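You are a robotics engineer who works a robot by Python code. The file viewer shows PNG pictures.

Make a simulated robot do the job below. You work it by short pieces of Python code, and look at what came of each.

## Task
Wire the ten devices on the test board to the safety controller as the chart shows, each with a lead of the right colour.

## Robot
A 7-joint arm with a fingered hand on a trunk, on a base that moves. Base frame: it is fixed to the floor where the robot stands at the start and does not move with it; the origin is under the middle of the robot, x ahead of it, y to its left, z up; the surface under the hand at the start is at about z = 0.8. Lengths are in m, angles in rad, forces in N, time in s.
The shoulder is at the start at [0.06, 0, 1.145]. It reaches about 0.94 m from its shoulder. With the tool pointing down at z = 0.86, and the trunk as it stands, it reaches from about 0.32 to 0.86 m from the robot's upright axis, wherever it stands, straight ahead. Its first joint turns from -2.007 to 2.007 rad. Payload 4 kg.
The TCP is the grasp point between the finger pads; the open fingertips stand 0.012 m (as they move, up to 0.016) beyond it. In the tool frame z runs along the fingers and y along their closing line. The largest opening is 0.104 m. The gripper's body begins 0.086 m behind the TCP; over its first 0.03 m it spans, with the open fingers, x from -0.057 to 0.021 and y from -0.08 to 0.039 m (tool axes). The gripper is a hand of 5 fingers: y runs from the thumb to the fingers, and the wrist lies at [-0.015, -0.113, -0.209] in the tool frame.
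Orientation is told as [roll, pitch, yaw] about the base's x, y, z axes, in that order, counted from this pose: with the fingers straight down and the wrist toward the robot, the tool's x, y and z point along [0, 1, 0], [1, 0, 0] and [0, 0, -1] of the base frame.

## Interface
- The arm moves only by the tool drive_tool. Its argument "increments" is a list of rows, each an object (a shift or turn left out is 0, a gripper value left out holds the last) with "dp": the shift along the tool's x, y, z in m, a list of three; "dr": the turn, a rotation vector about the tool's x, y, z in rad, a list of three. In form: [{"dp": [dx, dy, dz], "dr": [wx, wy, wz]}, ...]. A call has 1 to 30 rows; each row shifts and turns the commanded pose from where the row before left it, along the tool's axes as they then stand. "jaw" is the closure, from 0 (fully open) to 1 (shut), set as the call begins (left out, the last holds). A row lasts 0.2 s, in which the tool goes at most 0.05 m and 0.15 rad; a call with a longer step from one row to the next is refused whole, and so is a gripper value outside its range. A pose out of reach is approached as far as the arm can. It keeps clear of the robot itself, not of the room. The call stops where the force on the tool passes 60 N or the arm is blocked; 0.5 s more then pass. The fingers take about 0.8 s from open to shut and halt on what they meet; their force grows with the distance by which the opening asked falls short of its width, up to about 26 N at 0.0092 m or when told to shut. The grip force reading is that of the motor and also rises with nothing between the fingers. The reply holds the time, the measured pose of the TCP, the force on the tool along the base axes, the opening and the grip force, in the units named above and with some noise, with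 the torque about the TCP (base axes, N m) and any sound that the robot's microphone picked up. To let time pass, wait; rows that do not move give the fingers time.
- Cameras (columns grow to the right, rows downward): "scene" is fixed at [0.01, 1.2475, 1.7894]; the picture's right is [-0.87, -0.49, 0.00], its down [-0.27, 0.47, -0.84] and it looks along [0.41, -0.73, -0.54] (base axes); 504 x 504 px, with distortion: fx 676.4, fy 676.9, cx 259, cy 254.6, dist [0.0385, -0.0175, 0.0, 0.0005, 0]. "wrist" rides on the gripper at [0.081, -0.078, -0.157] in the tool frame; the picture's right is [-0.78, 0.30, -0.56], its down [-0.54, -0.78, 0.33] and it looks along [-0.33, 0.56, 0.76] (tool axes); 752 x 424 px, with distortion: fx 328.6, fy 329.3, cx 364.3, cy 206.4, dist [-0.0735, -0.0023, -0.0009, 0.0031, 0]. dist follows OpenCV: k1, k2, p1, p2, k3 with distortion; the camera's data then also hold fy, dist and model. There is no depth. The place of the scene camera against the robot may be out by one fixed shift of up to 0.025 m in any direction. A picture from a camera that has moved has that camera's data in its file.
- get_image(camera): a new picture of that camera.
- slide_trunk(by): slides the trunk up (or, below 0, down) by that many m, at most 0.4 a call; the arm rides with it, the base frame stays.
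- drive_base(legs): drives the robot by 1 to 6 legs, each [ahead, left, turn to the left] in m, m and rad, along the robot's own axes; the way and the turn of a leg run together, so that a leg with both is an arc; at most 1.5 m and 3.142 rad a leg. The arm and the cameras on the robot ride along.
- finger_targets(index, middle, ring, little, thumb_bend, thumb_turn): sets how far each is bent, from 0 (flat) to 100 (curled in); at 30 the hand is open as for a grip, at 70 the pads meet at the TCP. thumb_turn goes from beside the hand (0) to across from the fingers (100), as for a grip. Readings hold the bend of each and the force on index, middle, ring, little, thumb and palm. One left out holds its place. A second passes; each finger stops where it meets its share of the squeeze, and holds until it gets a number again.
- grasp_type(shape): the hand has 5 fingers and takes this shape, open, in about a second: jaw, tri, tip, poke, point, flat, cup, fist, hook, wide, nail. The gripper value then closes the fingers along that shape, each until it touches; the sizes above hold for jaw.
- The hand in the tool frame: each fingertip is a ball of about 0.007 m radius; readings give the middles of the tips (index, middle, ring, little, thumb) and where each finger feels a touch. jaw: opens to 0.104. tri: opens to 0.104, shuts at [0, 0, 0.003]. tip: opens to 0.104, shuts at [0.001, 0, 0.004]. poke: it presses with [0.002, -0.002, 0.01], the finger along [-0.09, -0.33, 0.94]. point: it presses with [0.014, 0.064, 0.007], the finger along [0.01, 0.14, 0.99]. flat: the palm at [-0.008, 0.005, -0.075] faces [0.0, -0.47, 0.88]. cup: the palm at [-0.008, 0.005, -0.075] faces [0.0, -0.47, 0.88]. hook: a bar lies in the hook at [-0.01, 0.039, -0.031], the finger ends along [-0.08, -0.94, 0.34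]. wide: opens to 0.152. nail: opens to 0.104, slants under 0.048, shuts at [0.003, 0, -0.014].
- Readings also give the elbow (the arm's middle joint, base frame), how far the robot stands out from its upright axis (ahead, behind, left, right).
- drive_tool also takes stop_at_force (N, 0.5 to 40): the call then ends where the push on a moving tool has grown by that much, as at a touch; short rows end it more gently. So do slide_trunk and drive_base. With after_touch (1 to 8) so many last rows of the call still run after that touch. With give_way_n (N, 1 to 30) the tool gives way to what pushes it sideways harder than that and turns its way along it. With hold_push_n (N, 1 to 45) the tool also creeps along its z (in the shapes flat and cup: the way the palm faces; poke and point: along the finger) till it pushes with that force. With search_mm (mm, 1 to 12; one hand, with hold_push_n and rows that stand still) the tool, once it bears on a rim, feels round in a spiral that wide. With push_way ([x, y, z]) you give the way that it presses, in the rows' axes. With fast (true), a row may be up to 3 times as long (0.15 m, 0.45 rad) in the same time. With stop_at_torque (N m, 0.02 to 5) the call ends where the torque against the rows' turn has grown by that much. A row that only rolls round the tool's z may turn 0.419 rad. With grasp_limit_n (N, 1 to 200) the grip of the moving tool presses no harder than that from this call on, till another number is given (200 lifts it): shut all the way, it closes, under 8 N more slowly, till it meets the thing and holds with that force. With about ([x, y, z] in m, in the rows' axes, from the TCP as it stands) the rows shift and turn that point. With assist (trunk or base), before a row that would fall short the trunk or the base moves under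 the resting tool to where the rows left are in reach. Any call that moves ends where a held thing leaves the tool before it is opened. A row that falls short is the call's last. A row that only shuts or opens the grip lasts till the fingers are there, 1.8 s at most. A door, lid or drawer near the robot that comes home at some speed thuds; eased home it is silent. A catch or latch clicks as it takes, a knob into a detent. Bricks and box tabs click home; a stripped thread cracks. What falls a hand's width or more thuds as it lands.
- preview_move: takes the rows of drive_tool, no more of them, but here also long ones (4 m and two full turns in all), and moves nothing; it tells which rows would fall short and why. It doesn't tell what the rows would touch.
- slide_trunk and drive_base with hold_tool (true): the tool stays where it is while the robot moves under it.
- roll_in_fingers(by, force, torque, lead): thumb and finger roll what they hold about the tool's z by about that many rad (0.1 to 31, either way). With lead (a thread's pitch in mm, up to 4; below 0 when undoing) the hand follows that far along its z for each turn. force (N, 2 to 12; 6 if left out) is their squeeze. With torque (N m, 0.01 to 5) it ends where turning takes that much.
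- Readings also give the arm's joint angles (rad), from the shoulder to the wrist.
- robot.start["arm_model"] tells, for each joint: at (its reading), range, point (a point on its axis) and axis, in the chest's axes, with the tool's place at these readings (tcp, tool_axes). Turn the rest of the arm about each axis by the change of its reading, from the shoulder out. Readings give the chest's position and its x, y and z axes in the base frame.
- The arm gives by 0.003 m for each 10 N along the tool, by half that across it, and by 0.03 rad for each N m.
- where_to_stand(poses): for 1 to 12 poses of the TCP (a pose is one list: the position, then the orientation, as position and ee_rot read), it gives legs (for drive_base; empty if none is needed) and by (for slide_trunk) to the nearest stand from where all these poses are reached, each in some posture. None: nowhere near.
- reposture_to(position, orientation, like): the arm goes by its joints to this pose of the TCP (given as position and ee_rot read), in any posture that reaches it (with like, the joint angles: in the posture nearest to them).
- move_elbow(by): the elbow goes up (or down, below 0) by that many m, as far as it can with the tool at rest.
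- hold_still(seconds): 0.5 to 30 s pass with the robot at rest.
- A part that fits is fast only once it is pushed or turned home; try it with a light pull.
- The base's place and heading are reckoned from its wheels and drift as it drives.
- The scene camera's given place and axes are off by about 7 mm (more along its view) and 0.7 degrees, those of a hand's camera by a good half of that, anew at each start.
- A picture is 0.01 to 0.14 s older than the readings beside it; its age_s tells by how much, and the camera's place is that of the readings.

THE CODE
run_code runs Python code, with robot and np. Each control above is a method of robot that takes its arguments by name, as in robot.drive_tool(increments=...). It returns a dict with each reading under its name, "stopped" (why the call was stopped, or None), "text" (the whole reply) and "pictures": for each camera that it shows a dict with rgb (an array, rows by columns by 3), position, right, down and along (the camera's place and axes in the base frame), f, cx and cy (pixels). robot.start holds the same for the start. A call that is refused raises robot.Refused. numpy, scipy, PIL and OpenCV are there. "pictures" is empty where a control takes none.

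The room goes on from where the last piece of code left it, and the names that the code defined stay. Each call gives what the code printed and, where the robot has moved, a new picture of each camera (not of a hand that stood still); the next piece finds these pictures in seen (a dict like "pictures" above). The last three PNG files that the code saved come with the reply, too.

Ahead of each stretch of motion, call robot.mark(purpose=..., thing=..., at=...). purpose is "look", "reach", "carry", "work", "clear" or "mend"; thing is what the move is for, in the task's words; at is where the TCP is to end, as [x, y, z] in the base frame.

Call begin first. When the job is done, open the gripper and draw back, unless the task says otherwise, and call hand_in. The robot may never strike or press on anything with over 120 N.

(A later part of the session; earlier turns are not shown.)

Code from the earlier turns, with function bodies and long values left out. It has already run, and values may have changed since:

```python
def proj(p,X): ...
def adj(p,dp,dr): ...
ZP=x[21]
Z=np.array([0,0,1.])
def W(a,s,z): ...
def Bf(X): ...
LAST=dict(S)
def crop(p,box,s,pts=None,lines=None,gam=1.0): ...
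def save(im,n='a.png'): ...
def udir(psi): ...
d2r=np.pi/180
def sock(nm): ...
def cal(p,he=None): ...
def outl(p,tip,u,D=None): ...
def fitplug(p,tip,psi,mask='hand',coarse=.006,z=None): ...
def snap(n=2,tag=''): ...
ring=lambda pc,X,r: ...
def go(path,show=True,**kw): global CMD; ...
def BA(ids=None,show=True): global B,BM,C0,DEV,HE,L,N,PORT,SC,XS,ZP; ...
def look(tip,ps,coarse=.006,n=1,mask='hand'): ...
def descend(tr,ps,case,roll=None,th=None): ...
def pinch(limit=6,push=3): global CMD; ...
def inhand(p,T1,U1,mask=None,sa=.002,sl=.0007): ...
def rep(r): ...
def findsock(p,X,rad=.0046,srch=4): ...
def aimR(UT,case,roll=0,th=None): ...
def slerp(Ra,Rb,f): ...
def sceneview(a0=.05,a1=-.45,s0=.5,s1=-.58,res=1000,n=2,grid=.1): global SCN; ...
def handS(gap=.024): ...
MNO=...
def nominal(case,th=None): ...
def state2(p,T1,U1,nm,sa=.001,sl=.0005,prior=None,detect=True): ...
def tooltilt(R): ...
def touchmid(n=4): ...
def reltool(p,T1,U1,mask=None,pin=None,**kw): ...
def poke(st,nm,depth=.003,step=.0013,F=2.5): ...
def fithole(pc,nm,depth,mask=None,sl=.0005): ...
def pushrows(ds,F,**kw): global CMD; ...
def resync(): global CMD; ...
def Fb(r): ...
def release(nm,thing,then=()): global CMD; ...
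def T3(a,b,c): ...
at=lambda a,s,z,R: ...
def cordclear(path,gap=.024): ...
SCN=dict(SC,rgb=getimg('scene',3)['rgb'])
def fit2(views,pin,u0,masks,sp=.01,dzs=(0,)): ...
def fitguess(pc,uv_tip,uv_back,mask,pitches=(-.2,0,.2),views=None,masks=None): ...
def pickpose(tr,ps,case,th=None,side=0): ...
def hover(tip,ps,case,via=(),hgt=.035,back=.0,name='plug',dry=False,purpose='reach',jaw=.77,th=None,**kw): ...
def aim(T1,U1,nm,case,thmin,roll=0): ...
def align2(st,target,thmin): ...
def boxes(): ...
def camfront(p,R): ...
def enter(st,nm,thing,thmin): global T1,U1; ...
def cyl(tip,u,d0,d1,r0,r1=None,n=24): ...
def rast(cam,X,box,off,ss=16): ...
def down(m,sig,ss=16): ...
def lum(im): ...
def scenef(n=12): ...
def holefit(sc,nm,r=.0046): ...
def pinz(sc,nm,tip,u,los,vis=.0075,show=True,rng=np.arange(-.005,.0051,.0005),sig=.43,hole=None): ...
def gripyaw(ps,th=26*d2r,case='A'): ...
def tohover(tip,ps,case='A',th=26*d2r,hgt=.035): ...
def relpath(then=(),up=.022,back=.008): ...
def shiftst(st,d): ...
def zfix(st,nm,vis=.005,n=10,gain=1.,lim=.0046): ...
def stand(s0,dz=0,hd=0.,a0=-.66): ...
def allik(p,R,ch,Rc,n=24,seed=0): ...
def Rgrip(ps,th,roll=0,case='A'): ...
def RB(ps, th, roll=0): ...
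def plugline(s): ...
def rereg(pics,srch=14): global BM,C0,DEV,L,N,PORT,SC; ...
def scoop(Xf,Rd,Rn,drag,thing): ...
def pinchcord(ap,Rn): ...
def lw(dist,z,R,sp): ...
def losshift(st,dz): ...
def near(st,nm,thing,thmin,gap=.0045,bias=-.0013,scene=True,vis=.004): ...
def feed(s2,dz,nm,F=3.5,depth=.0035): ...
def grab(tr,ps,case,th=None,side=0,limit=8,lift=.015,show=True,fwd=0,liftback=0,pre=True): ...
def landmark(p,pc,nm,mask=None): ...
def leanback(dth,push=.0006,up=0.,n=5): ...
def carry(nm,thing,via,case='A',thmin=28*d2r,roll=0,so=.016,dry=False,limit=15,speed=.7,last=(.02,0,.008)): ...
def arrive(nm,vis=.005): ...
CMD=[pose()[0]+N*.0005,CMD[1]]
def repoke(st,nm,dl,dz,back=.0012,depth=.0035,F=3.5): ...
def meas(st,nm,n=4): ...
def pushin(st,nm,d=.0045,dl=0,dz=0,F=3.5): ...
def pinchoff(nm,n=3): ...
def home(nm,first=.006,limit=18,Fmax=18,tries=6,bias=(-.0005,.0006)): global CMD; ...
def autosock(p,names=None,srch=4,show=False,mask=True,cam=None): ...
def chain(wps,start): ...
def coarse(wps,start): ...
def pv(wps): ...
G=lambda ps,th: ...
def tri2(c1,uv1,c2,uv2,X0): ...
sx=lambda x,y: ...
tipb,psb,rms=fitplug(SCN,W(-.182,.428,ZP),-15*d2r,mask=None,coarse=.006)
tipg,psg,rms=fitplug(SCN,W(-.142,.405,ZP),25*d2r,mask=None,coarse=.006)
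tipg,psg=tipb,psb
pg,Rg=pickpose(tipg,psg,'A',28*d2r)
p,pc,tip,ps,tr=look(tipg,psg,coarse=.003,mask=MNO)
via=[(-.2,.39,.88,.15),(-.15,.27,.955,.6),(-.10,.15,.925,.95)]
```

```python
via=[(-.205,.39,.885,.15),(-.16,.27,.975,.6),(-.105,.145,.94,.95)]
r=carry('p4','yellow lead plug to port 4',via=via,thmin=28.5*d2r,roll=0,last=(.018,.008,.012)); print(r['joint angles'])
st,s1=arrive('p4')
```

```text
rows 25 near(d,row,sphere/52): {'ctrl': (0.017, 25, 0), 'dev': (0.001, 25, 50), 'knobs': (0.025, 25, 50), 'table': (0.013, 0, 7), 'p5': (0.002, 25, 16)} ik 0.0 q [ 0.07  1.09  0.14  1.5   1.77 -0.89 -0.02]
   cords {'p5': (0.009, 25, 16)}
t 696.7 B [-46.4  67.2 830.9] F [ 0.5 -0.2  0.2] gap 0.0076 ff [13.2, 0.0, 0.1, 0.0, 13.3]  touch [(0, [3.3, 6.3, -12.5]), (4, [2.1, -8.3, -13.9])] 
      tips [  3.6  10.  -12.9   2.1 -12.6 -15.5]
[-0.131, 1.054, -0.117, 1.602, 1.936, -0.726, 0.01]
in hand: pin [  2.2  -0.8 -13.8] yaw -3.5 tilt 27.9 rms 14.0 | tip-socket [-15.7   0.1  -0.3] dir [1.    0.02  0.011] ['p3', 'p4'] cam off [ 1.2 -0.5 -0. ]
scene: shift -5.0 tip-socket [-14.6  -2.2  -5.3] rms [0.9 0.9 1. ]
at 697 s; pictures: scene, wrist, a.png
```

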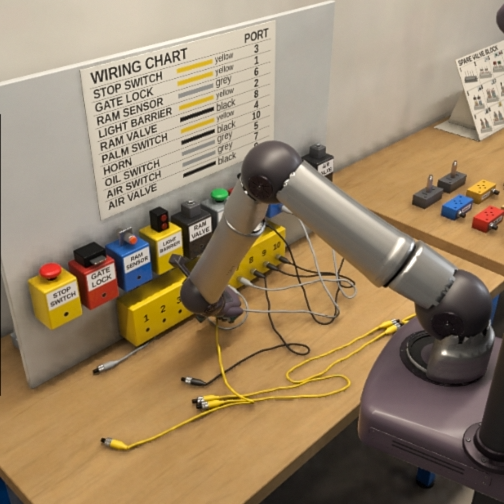

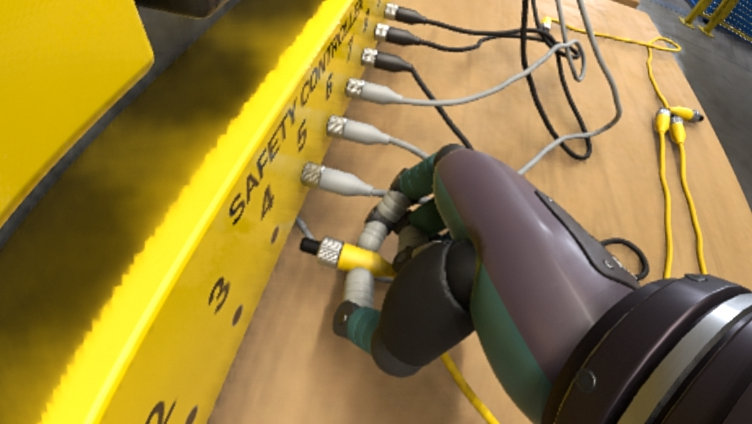

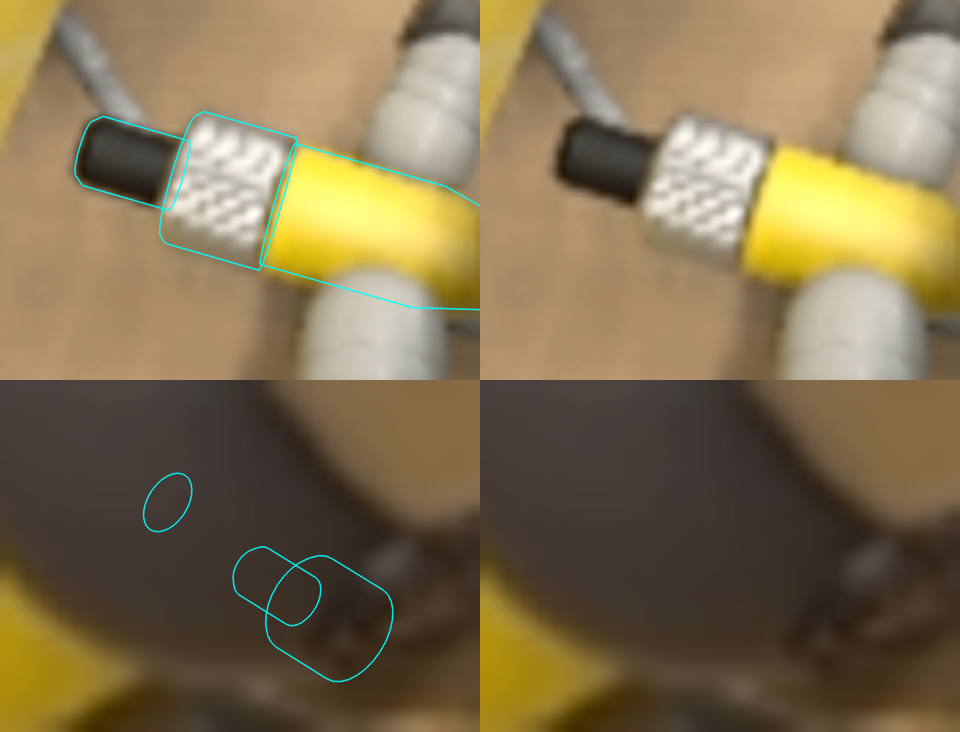

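```python
s2,s3=near(losshift(st,-.001),'p4','yellow lead plug into port 4',29*d2r,bias=-.001); print(s2['T']*1000)
```

```text
camfront at home -7.2 lean 29.4
in hand: pin [  2.2  -0.7 -14. ] yaw -3.4 tilt 30.0 rms 13.5 | tip-socket [-5.5  1.1 -1.3] dir [ 1.     0.016 -0.01 ] ['p3', 'p4'] cam off [ 0.7  0.3 -0.1]
biased [-5.3  0.6 -2.3] [ 0.999  0.003 -0.039]
scene: shift -5.0 tip-socket [-4.2 -1.6 -7.3] rms [1.  1.  1.1]
[32.4624 -2.7061  3.4341]
at 698 s; pictures: scene, wrist, a.png
```

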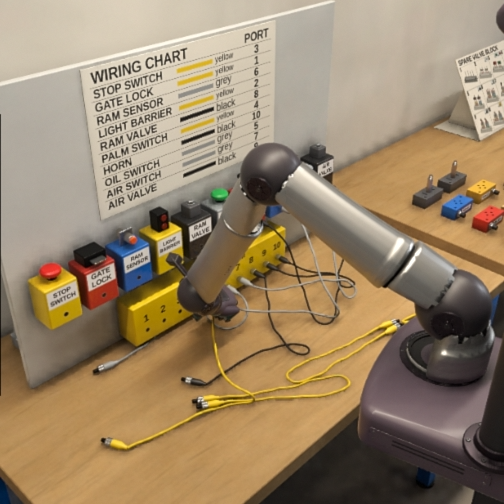

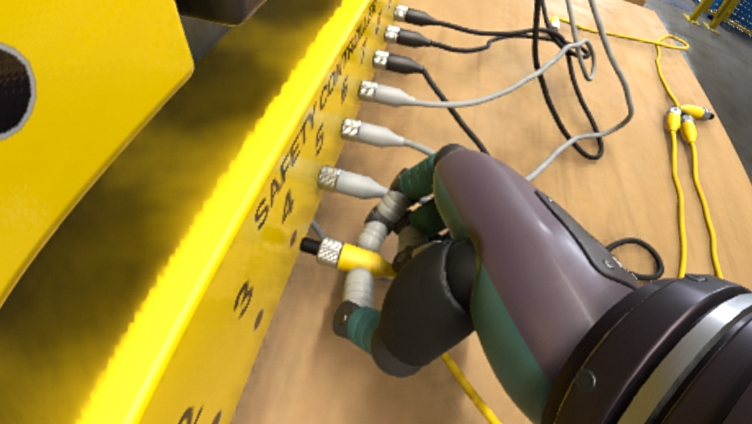

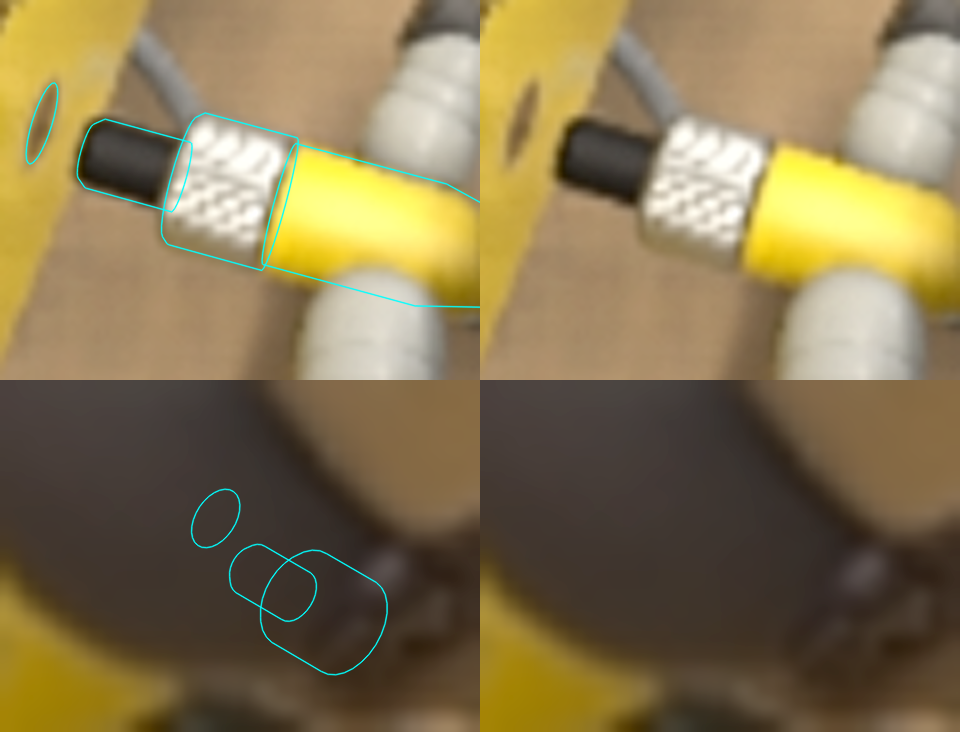

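```python
r,v=feed(s2,-.0003,'p4')
```

```text
tip-socket [-5.5  0.9 -1.6]
t 700.3 B [-28.   66.9 834.6] F [-0.9  0.4  1.1] gap 0.0076 ff [13.7, 0.1, 0.0, 0.0, 13.2]  touch [(0, [2.5, 6.3, -13.2]), (4, [1.3, -8.6, -15.1])] STOP stopped in row 7: the force on the tool changed by as much as was aske
rigid [4.  0.7 0.2]
depth 5.1  side 0.9  yaw 20.1 pitch 37.7 rms 11.0
at 700 s; pictures: scene, wrist, a.png
```

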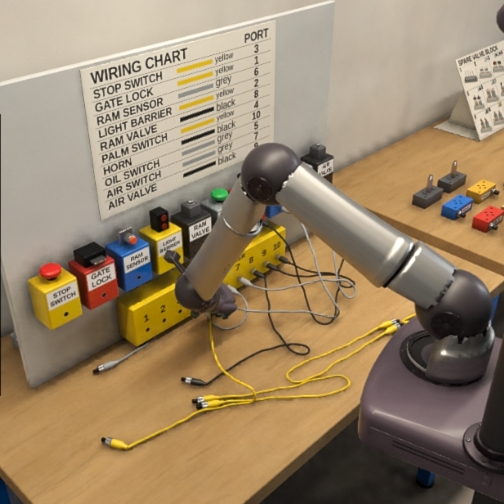

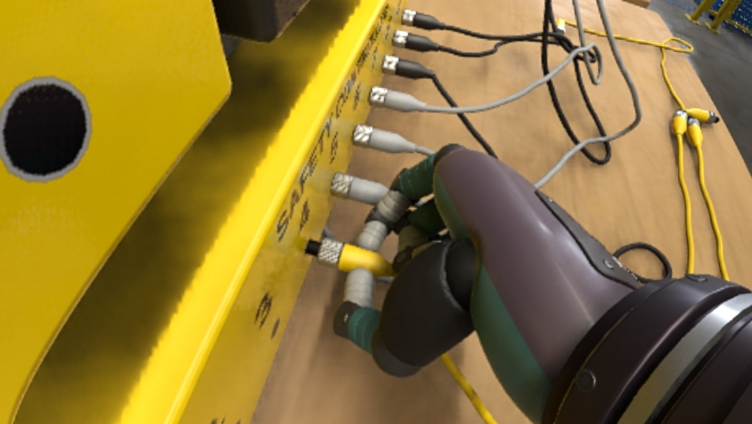

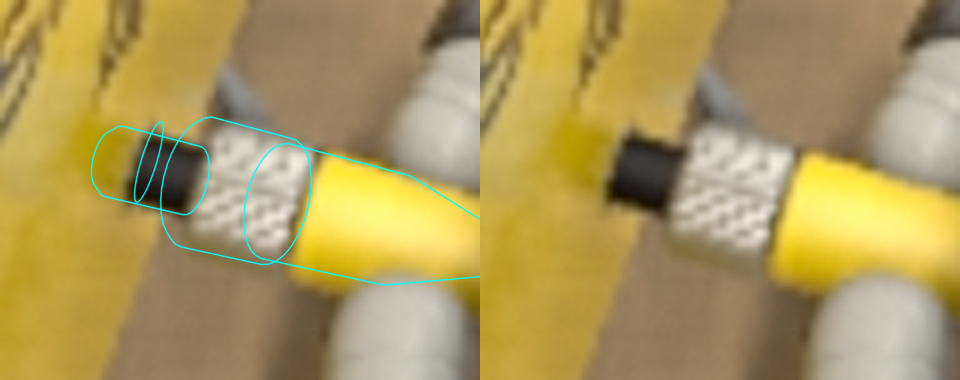

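```python
resync(); ok=home('p4',first=.009); print(ok)
k3=snap(1,'home'); save(crop(k3,(280,160,420,300),6,gam=.8),'a.png')
save(sceneview(0.05,-.45,.6,-.2,res=1200,n=4,grid=.1),'top.png')
```

```text
pinch-socket [-31.2   0.5   1.5]
  push t 702.1 pinch [-25.5  -0.2   2. ] F [-9.4  0.9  0.3] ff [17.7, 0.0] 18.6 x 0.0036 0.0017 cam -8.9  
  push t 703.2 pinch [-21.9   0.4   0.3] F [-13.5   2.2   1.9] ff [19.2, 0.1] 21.2 x 0.0036 0.0017 cam -6.0  SNAP
True
at 703 s; pictures: scene, wrist, a.png, top.png
```

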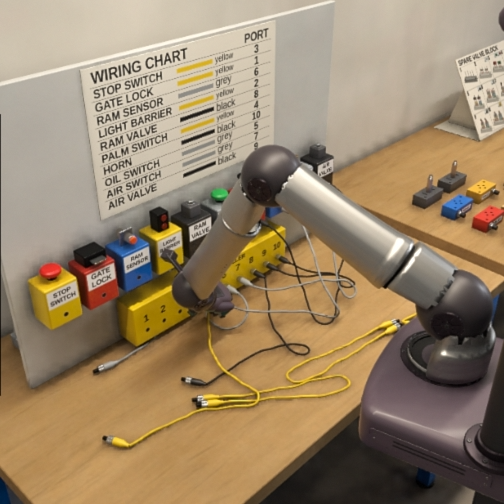

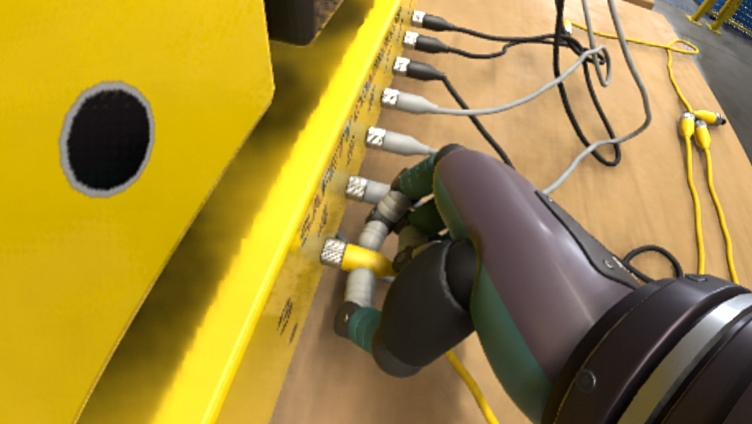

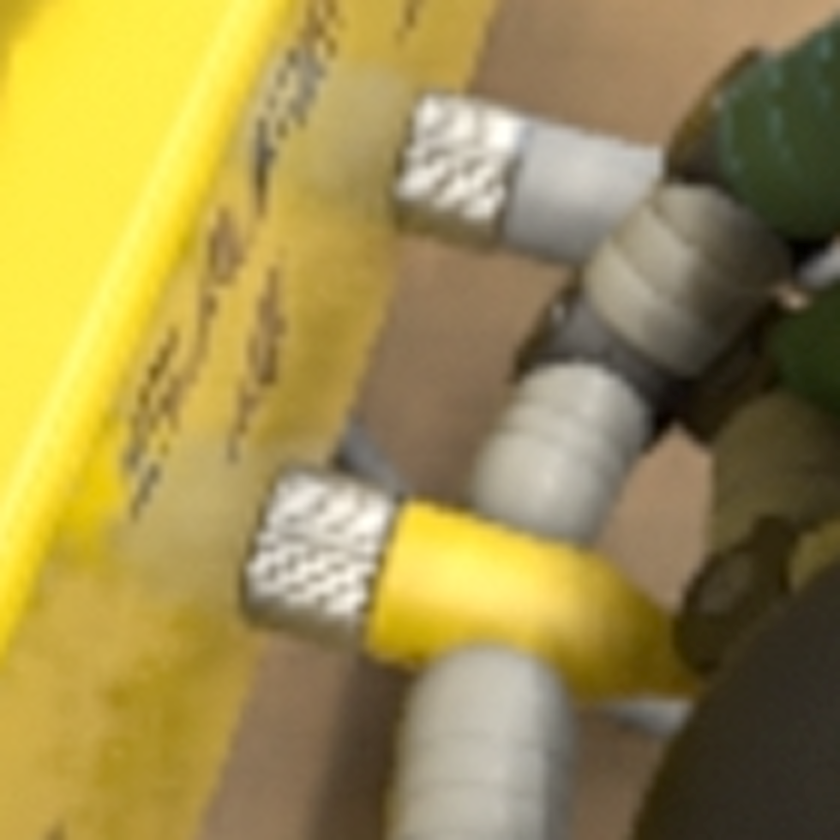

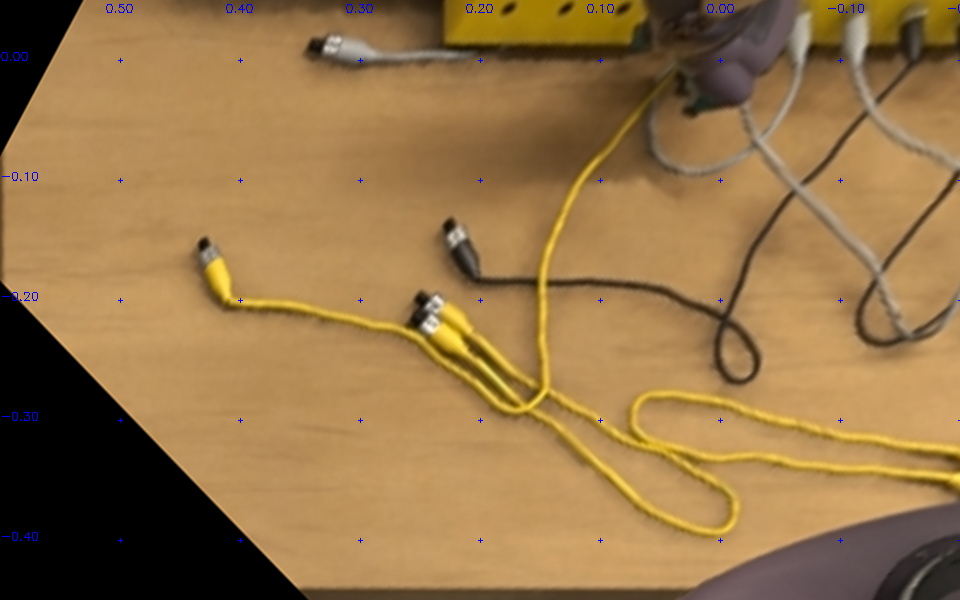

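```python
tipg,psg,rms=fitplug(SCN,W(-.153,.43,ZP),22*d2r,mask=None,coarse=.006); print(Bf(tipg),psg/d2r,rms)
pg,Rg=pickpose(tipg,psg,'A',26*d2r)
r=release('p4','yellow lead plug in port 4',then=[(W(-.065,.08,.872),CMD[1],.6)])
hover(tipg,psg,'A',via=[(W(-.11,.16,.885),slerp(CMD[1],Rg,.2),.9)],th=26*d2r,jaw=.77,name='yellow lead, second plug'); print(LAST['joint angles'])
p,pc,tip,ps,tr=look(tipg,psg,coarse=.003,mask=MNO); print(Bf(tr))
save(crop(pc,(260,160,460,330),4,None,outl(pc,tip,udir(ps)),.8),'a.png')
```

```text
[-0.1536  0.4339  0.8076] 25.68213023323691 5.9351342707193595
  unloaded F [-5.8 -0.1  1.7]
t 707.8 B [-64.2  80.5 869.9] F [-0.4 -0.2  0. ] gap 0.0254 ff [0.0, 0.0, 0.0, 0.1, 0.1]  
rows 14 near(d,row,sphere/52): {} ik 0.0 q [-0.53  1.14  0.31  1.44  1.84 -1.12  0.  ]
   cords {}
t 711.2 B [-180.5  420.6  830.8] F [-0.3  0.5 -0.8] gap 0.0247 ff [0.0, 0.1, 0.0, 0.0, 0.1]  
[-0.628, 1.112, 0.168, 1.435, 1.965, -1.038, -0.037]
plug [-0.1548  0.4345  0.8076] 23.0 10.8
[-0.1548  0.4345  0.8076]
at 711 s; pictures: scene, wrist, a.png
```

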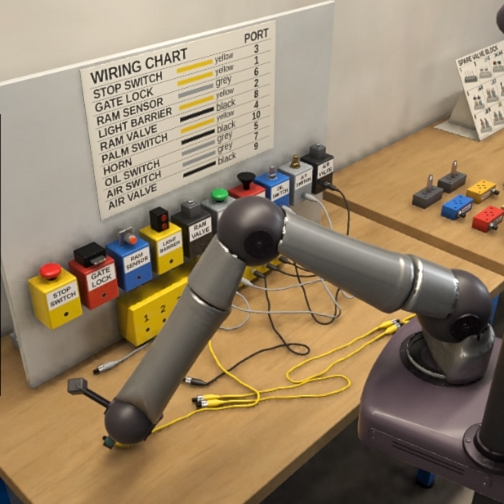

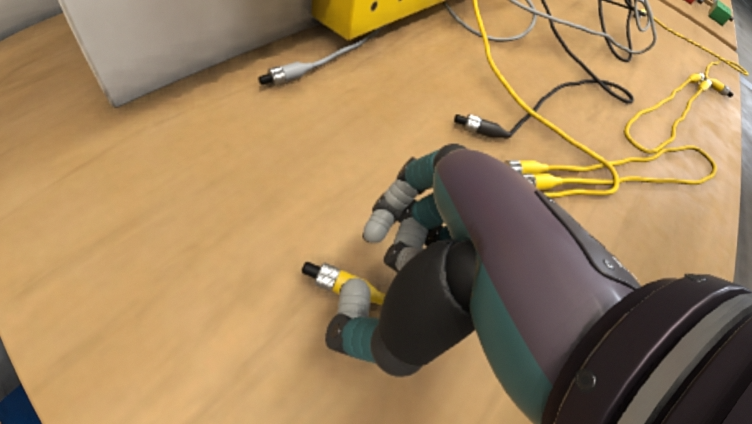

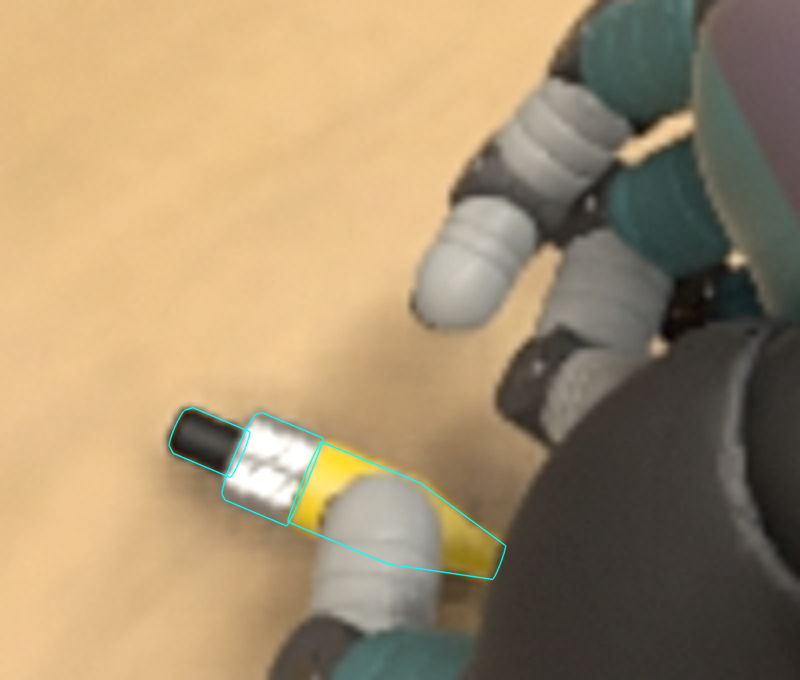

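```python
T1,U1=grab(tr,ps,'A',th=26*d2r)
via=[(-.2,.38,.92,.15),(-.18,.23,1.10,.55),(-.14,.04,1.11,.9),(-.11,-.03,1.03,1.)]
path=carry('d5','yellow lead plug to PALM SWITCH',via=via,thmin=25*d2r,roll=0,last=(.02,0,.01),dry=True)
```

```text
t 714.0 B [-183.8  420.7  794.4] F [0.6 0.1 2. ] gap 0.0243 ff [0.0, 0.1, 0.1, 0.0, 1.7]  touch [(4, [-2.0, -21.3, -7.4])] STOP stopped in row 3: the force on the tool changed by as much as was aske
   off by [0.1 1.2 2.8] mm 0.009 rad q [-0.653, 1.208, 0.145, 1.365, 1.988, -1.037, 0.016]
   before [-0.6  0.5  3.7] ball heights [807.7 809.4] err [-0.3 -0.5  0.4]
t 715.6 B [-183.8  421.   794.5] F [0.1 0.  1.3] gap 0.0088 ff [5.3, 0.0, 0.1, 0.1, 5.5]  touch [(0, [3.4, 5.5, -13.5]), (4, [3.0, -7.9, -13.8])] 
      tips [  3.   10.3 -13.3   3.  -14.4 -14.5]
t 716.7 B [-182.8  419.6  809.1] F [ 0.3 -0.8 -0.9] gap 0.0089 ff [5.5, 0.1, 0.1, 0.1, 5.4]  touch [(0, [2.6, 6.4, -12.9]), (4, [4.0, -7.3, -15.0])] 
      tips [  3.7  11.  -13.5   3.  -14.4 -14.5]
in hand: pin [  3.5  -1.5 -13.3] yaw -5.7 tilt 23.3 rms 10.6
rows 32 near(d,row,sphere/52): {'dev': (0.017, 32, 0), 'table': (0.014, 0, 7)} ik 0.0 q [ 0.26  0.76  0.1   1.58  2.   -0.87 -0.46]
   cords {}
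preview: every row is in reach
fingertips at the last pose, as now bent (base frame): [[0.665, 0.128, 0.986], [0.643, 0.152, 1.02], [0.626, 0.16, 1.02], [0.616, 0.166, 1.019], [0.672, 0.152, 0.988]]
at 717 s; pictures: scene, wrist, g.png
```

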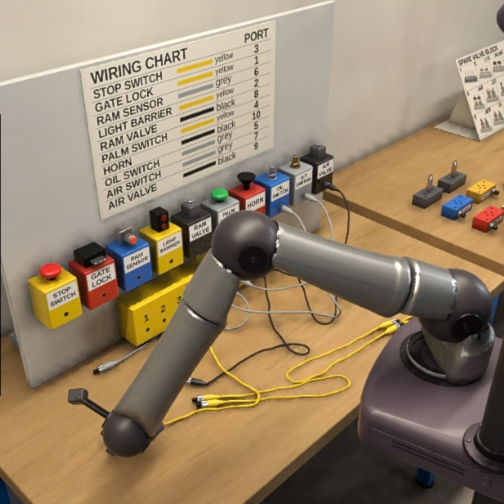

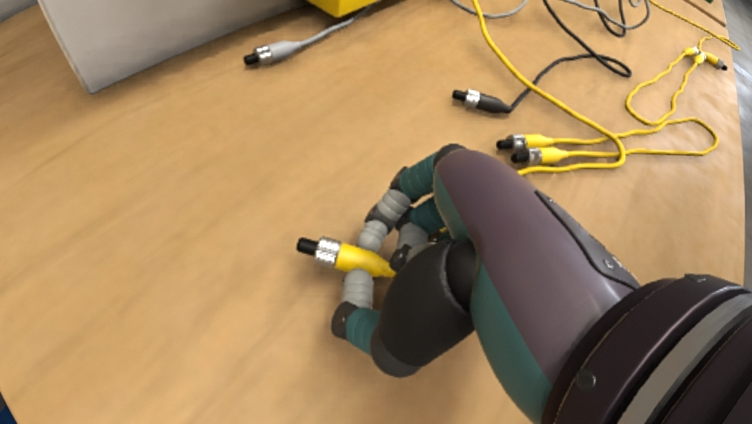

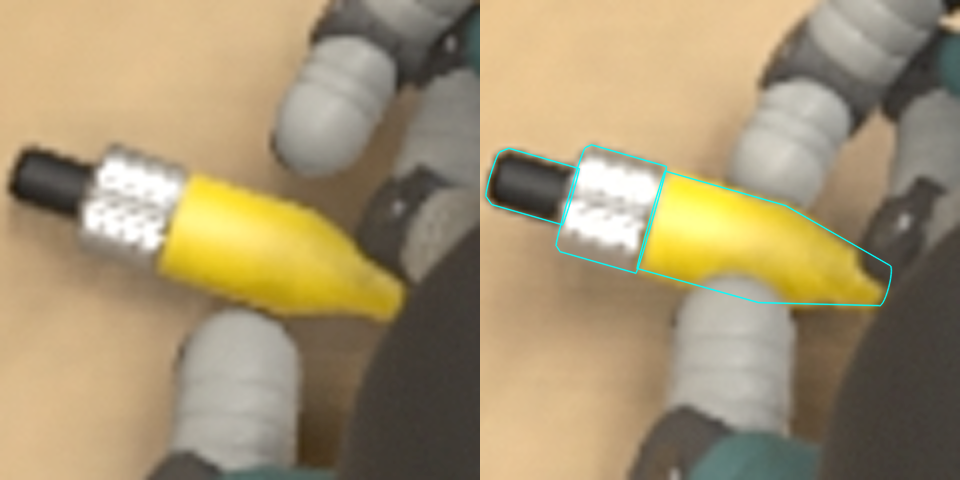

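```python
r=carry('d5','yellow lead plug to PALM SWITCH',via=via,thmin=25.5*d2r,roll=0,last=(.02,0,.01))
st,s1=arrive('d5'); print(st['T']*1000)
```

```text
rows 32 near(d,row,sphere/52): {'dev': (0.017, 32, 0), 'table': (0.014, 0, 7)} ik 0.0 q [ 0.26  0.76  0.09  1.58  1.99 -0.87 -0.45]
   cords {}
t 724.0 B [-45.8 -45.3 972.3] F [ 0.7 -0.1 -0.8] gap 0.0089 ff [6.3, 0.0, 0.0, 0.0, 6.2]  touch [(0, [2.7, 5.4, -12.9]), (4, [2.9, -9.4, -15.0])] 
   off by [ 2.5 -0.4  1.2] mm 0.01 rad q [0.105, 0.71, -0.108, 1.682, 2.087, -0.763, -0.452]
      tips [  3.7  11.  -13.5   3.  -14.4 -14.5]
in hand: pin [  4.   -1.1 -13.6] yaw -5.8 tilt 23.4 rms 16.5 | tip-socket [-12.6   0.6   2. ] dir [0.999 0.01  0.036] [] cam off [0. 0. 0.]
scene: shift -3.5 tip-socket [-12.1  -1.1  -1.5] rms [14.  13.8 13.8 13.9]
[35.9935 -4.5938  0.2329]
at 724 s; pictures: scene, wrist, a.png
```

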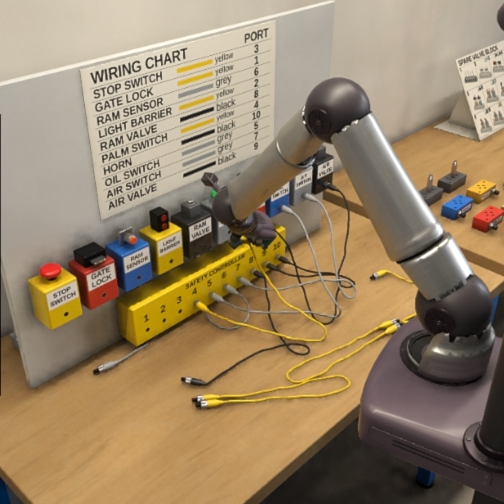

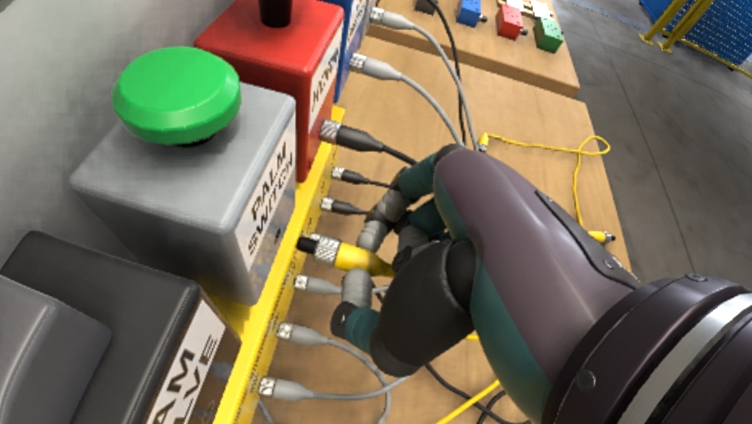

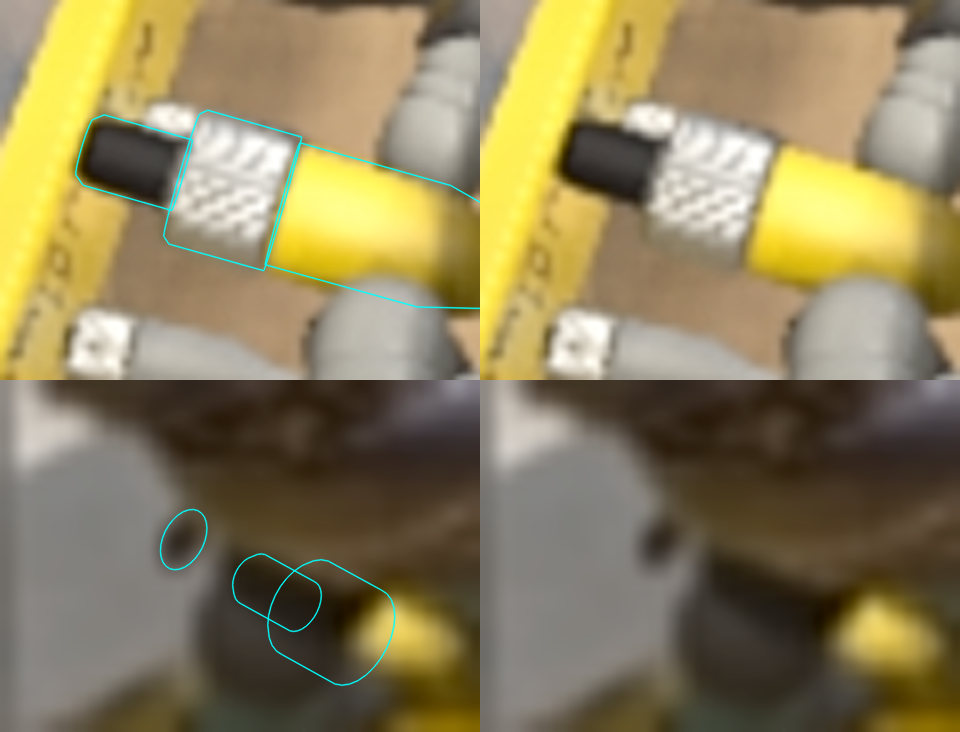

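```python
pp=snap(6,'pre'); c0=cal(pp); q=proj(c0,sock('d5'))[0]; print(q)
bx=(int(q[0])-20,int(q[1])-20,int(q[0])+20,int(q[1])+20)
im=pp['rgb'].astype(np.uint8); st_=np.clip((im.astype(float)-70)*2.5,0,255).astype(np.uint8)
save(np.concatenate([crop(st_,bx,12,None,[ring(c0,sock('d5'),.0046)],1),crop(st_,bx,12,gam=1)],1),'a.png')
print(findsock(c0,sock('d5'),srch=5))
for nm in ('d6','d7','d8'):
    try: print(nm,landmark(pp,c0,nm))
    except Exception as e: print(nm,e)
```

```text
[275.4148 236.4573]
(array([277.4665, 234.0339]), array([131.1347,  46.0635, 106.9849]), np.float64(10.262872704235656), np.float64(0.8358734066222913), np.float64(0.8597891267916193))
d6 (array([-0.0015, -0.0013, -0.0372]), np.float64(7.988333963197963))
d7 (array([-0.0014, -0.0021, -0.0672]), np.float64(6.5084725121114895))
d8 (array([-0.0016, -0.0039,  0.0039]), np.float64(6.620855121283383))
at 724 s; pictures: a.png
```

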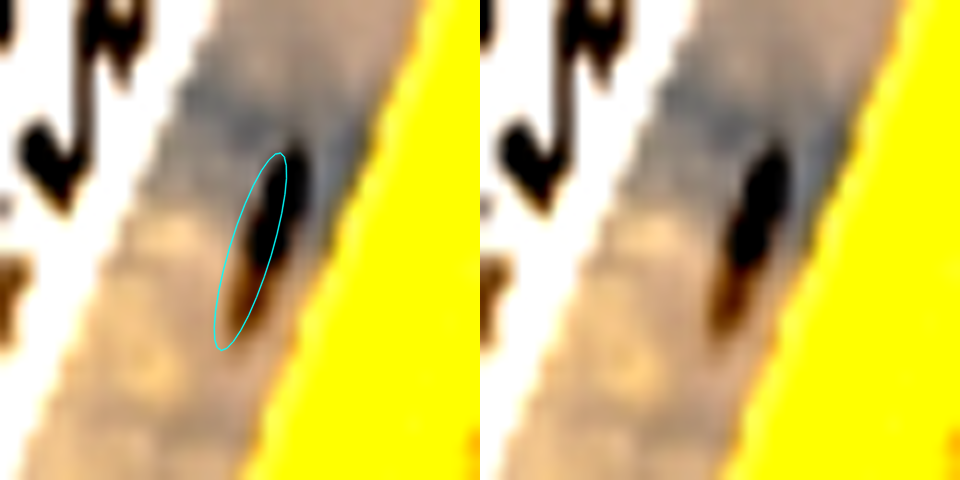

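```python
pp['obs']={'d5':q+np.array([1.6,-.8])}
st=state2(pp,T1,U1,'d5',detect=False); print(st['T']*1000)
s2,s3=near(losshift(st,-.002),'d5','yellow lead plug into PALM SWITCH',25*d2r,bias=-.002); print(s2['T']*1000)
def holezoom(s,nm,lo=70,gain=2.5,n=6,lms=()):
    pp=snap(n,'hole'); c0=adj(cal(pp),*s['off']); q=proj(c0,sock(nm))[0]; print('q',q)
    bx=(int(q[0])-20,int(q[1])-20,int(q[0])+20,int(q[1])+20)
    st_=np.clip((pp['rgb'].astype(float)-lo)*gain,0,255).astype(np.uint8)
    save(np.concatenate([crop(st_,bx,12,None,[ring(c0,sock(nm),.0046)],1),crop(st_,bx,12,gam=1)],1),'h.png')
    for k in lms: print(k,landmark(pp,c0,k))
    return pp,q
pp,q=holezoom(s2,'d5',lms=('d6','d7'))
```

```text
in hand: pin [  4.   -1.1 -13.5] yaw -5.7 tilt 23.1 rms 16.4 | tip-socket [-11.9   1.2   2. ] dir [0.999 0.009 0.042] ['d5'] cam off [ 0.6  0.6 -0.1]
[36.0594 -4.624   0.0982]
in hand: pin [  4.   -1.3 -13.6] yaw -4.0 tilt 26.9 rms 15.7 | tip-socket [-6.  -1.2 -1.5] dir [ 1.    -0.007 -0.011] [] cam off [ 0.6  0.6 -0.1]
biased [-5.6 -2.1 -3.5] [ 0.997 -0.033 -0.067]
scene: shift 1.3 tip-socket [-5.9 -1.5 -2.2] rms [10.4 10.2 10.1 10.2 10.4]
[35.1297 -3.7577  2.2026]
q [286.5221 240.008 ]
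d6 (array([-0.0018, -0.001 , -0.0416]), np.float64(8.168443079431405))
d7 (array([-0.0015, -0.0015, -0.073 ]), np.float64(6.153890803079328))
at 725 s; pictures: scene, wrist, a.png, h.png
```

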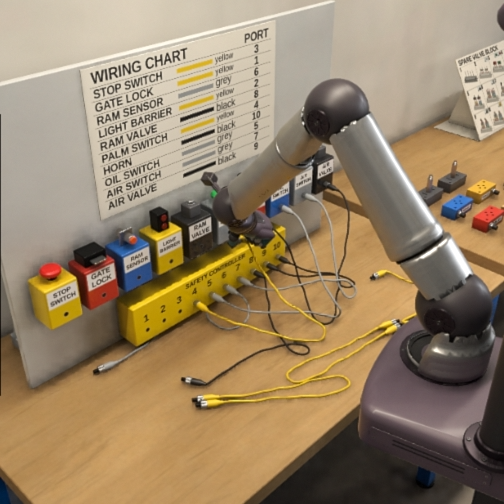

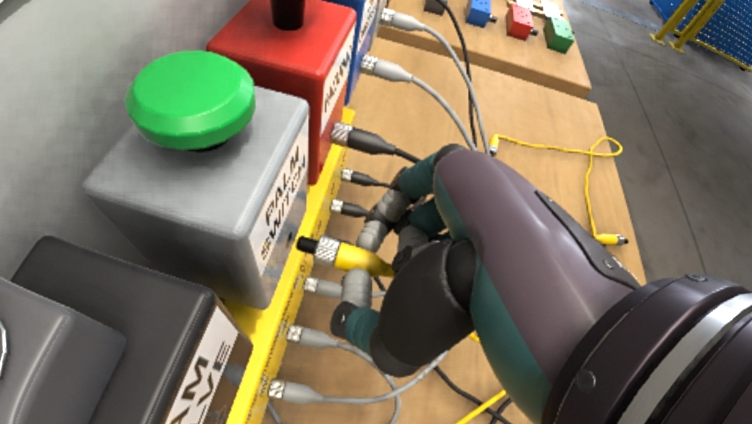

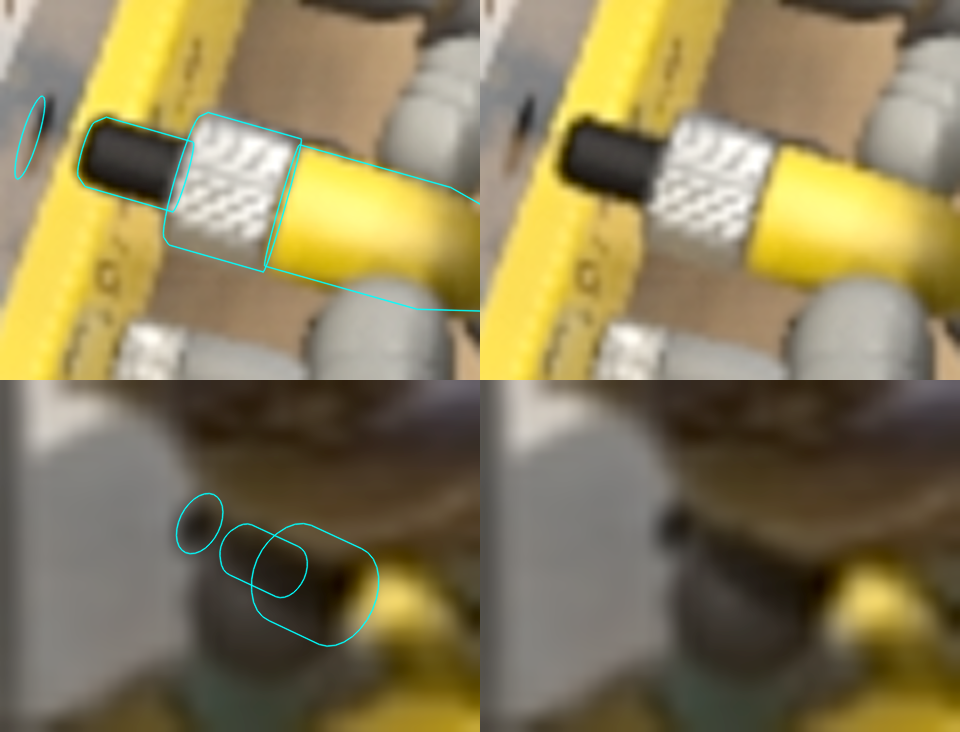

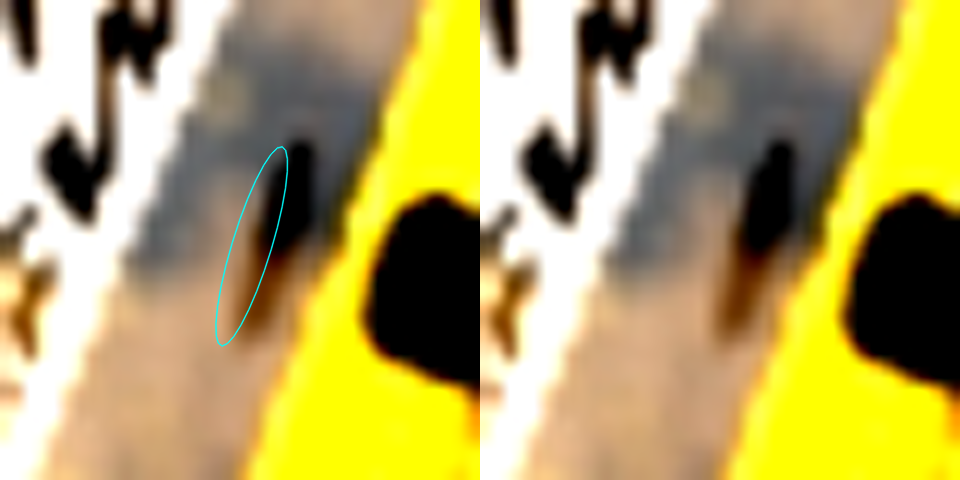

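```python
pp['obs']={'d5':q+np.array([2.0,-.6])}
s2=state2(pp,s2['T'],s2['U'],'d5',prior=s2['off'],detect=False); print(s2['T']*1000)
dz=-(2.6-s2['T'][2]*1000)*.001*.85; print(dz)
r,v=feed(s2,dz,'d5')
```

```text
in hand: pin [  3.9  -1.3 -13.6] yaw -3.7 tilt 27.4 rms 15.7 | tip-socket [-5.1 -0.8 -2. ] dir [ 1.    -0.013 -0.018] ['d5'] cam off [ 1.3  1.  -0.2]
[34.9483 -3.5453  2.4889]
-9.441188477737908e-05
tip-socket [-5.1 -0.9 -2.1]
t 727.2 B [-30.3 -44.4 971.7] F [-2.7 -0.2 -0.4] gap 0.0082 ff [8.9, 0.0, 0.0, 0.0, 8.6]  touch [(0, [3.9, 5.5, -14.0]), (4, [5.4, -8.9, -13.1])] 
rigid [ 4.5  0.5 -0.8]
depth 4.1  side 0.7  yaw 1.6 pitch 5.1 rms 16.5
at 727 s; pictures: scene, wrist, a.png
```

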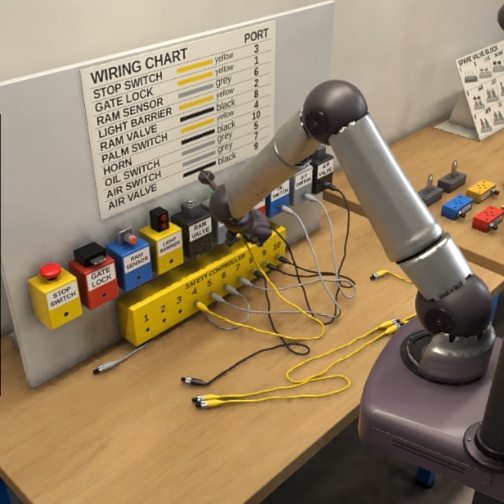

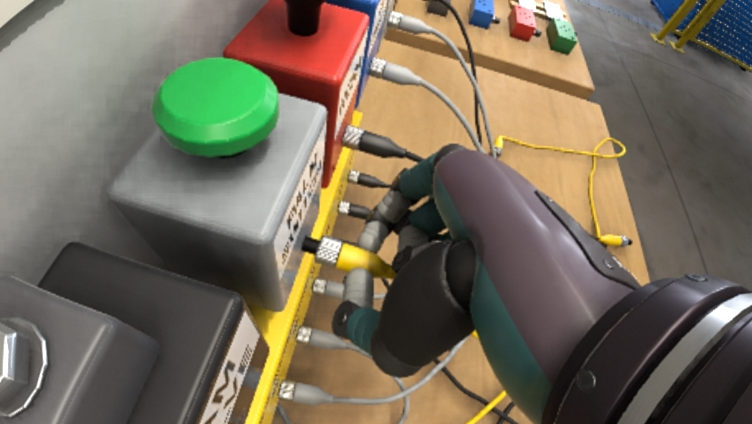

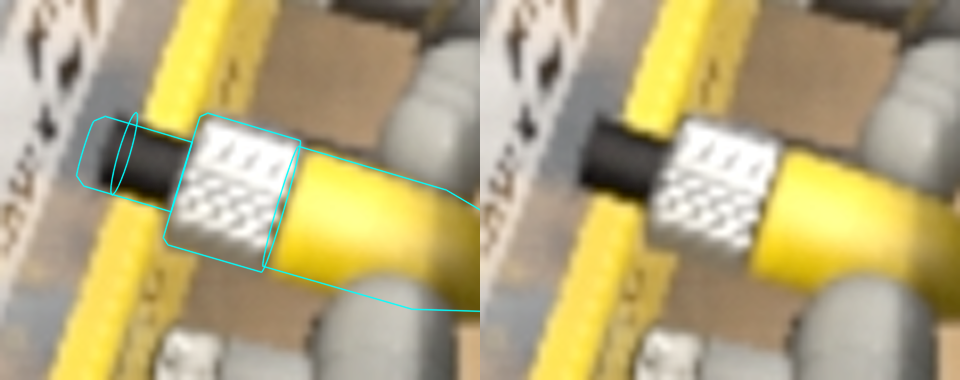

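```python
ok=home('d5',first=.008,bias=(-.001,.0006)); print(ok)
k3=snap(1,'home'); save(crop(k3,(270,160,410,300),6,gam=.8),'a.png')
save(sceneview(0.05,-.45,.45,-.4,res=1200,n=4,grid=.1),'top.png')
```

```text
pinch-socket [-33.6   0.3   0.4]
  push t 728.9 pinch [-29.    0.3   0.2] F [-6.4  1.8  0.2] ff [15.8, 0.0] 17.4 x 0.0031 0.0012 cam 0.0  
  push t 730.1 pinch [-24.4  -0.1   0.9] F [-9.5  2.6 -0.4] ff [16.3, 0.1] 19.9 x 0.0043 0.0012 cam 4.1  SNAP
True
at 730 s; pictures: scene, wrist, a.png, top.png
```

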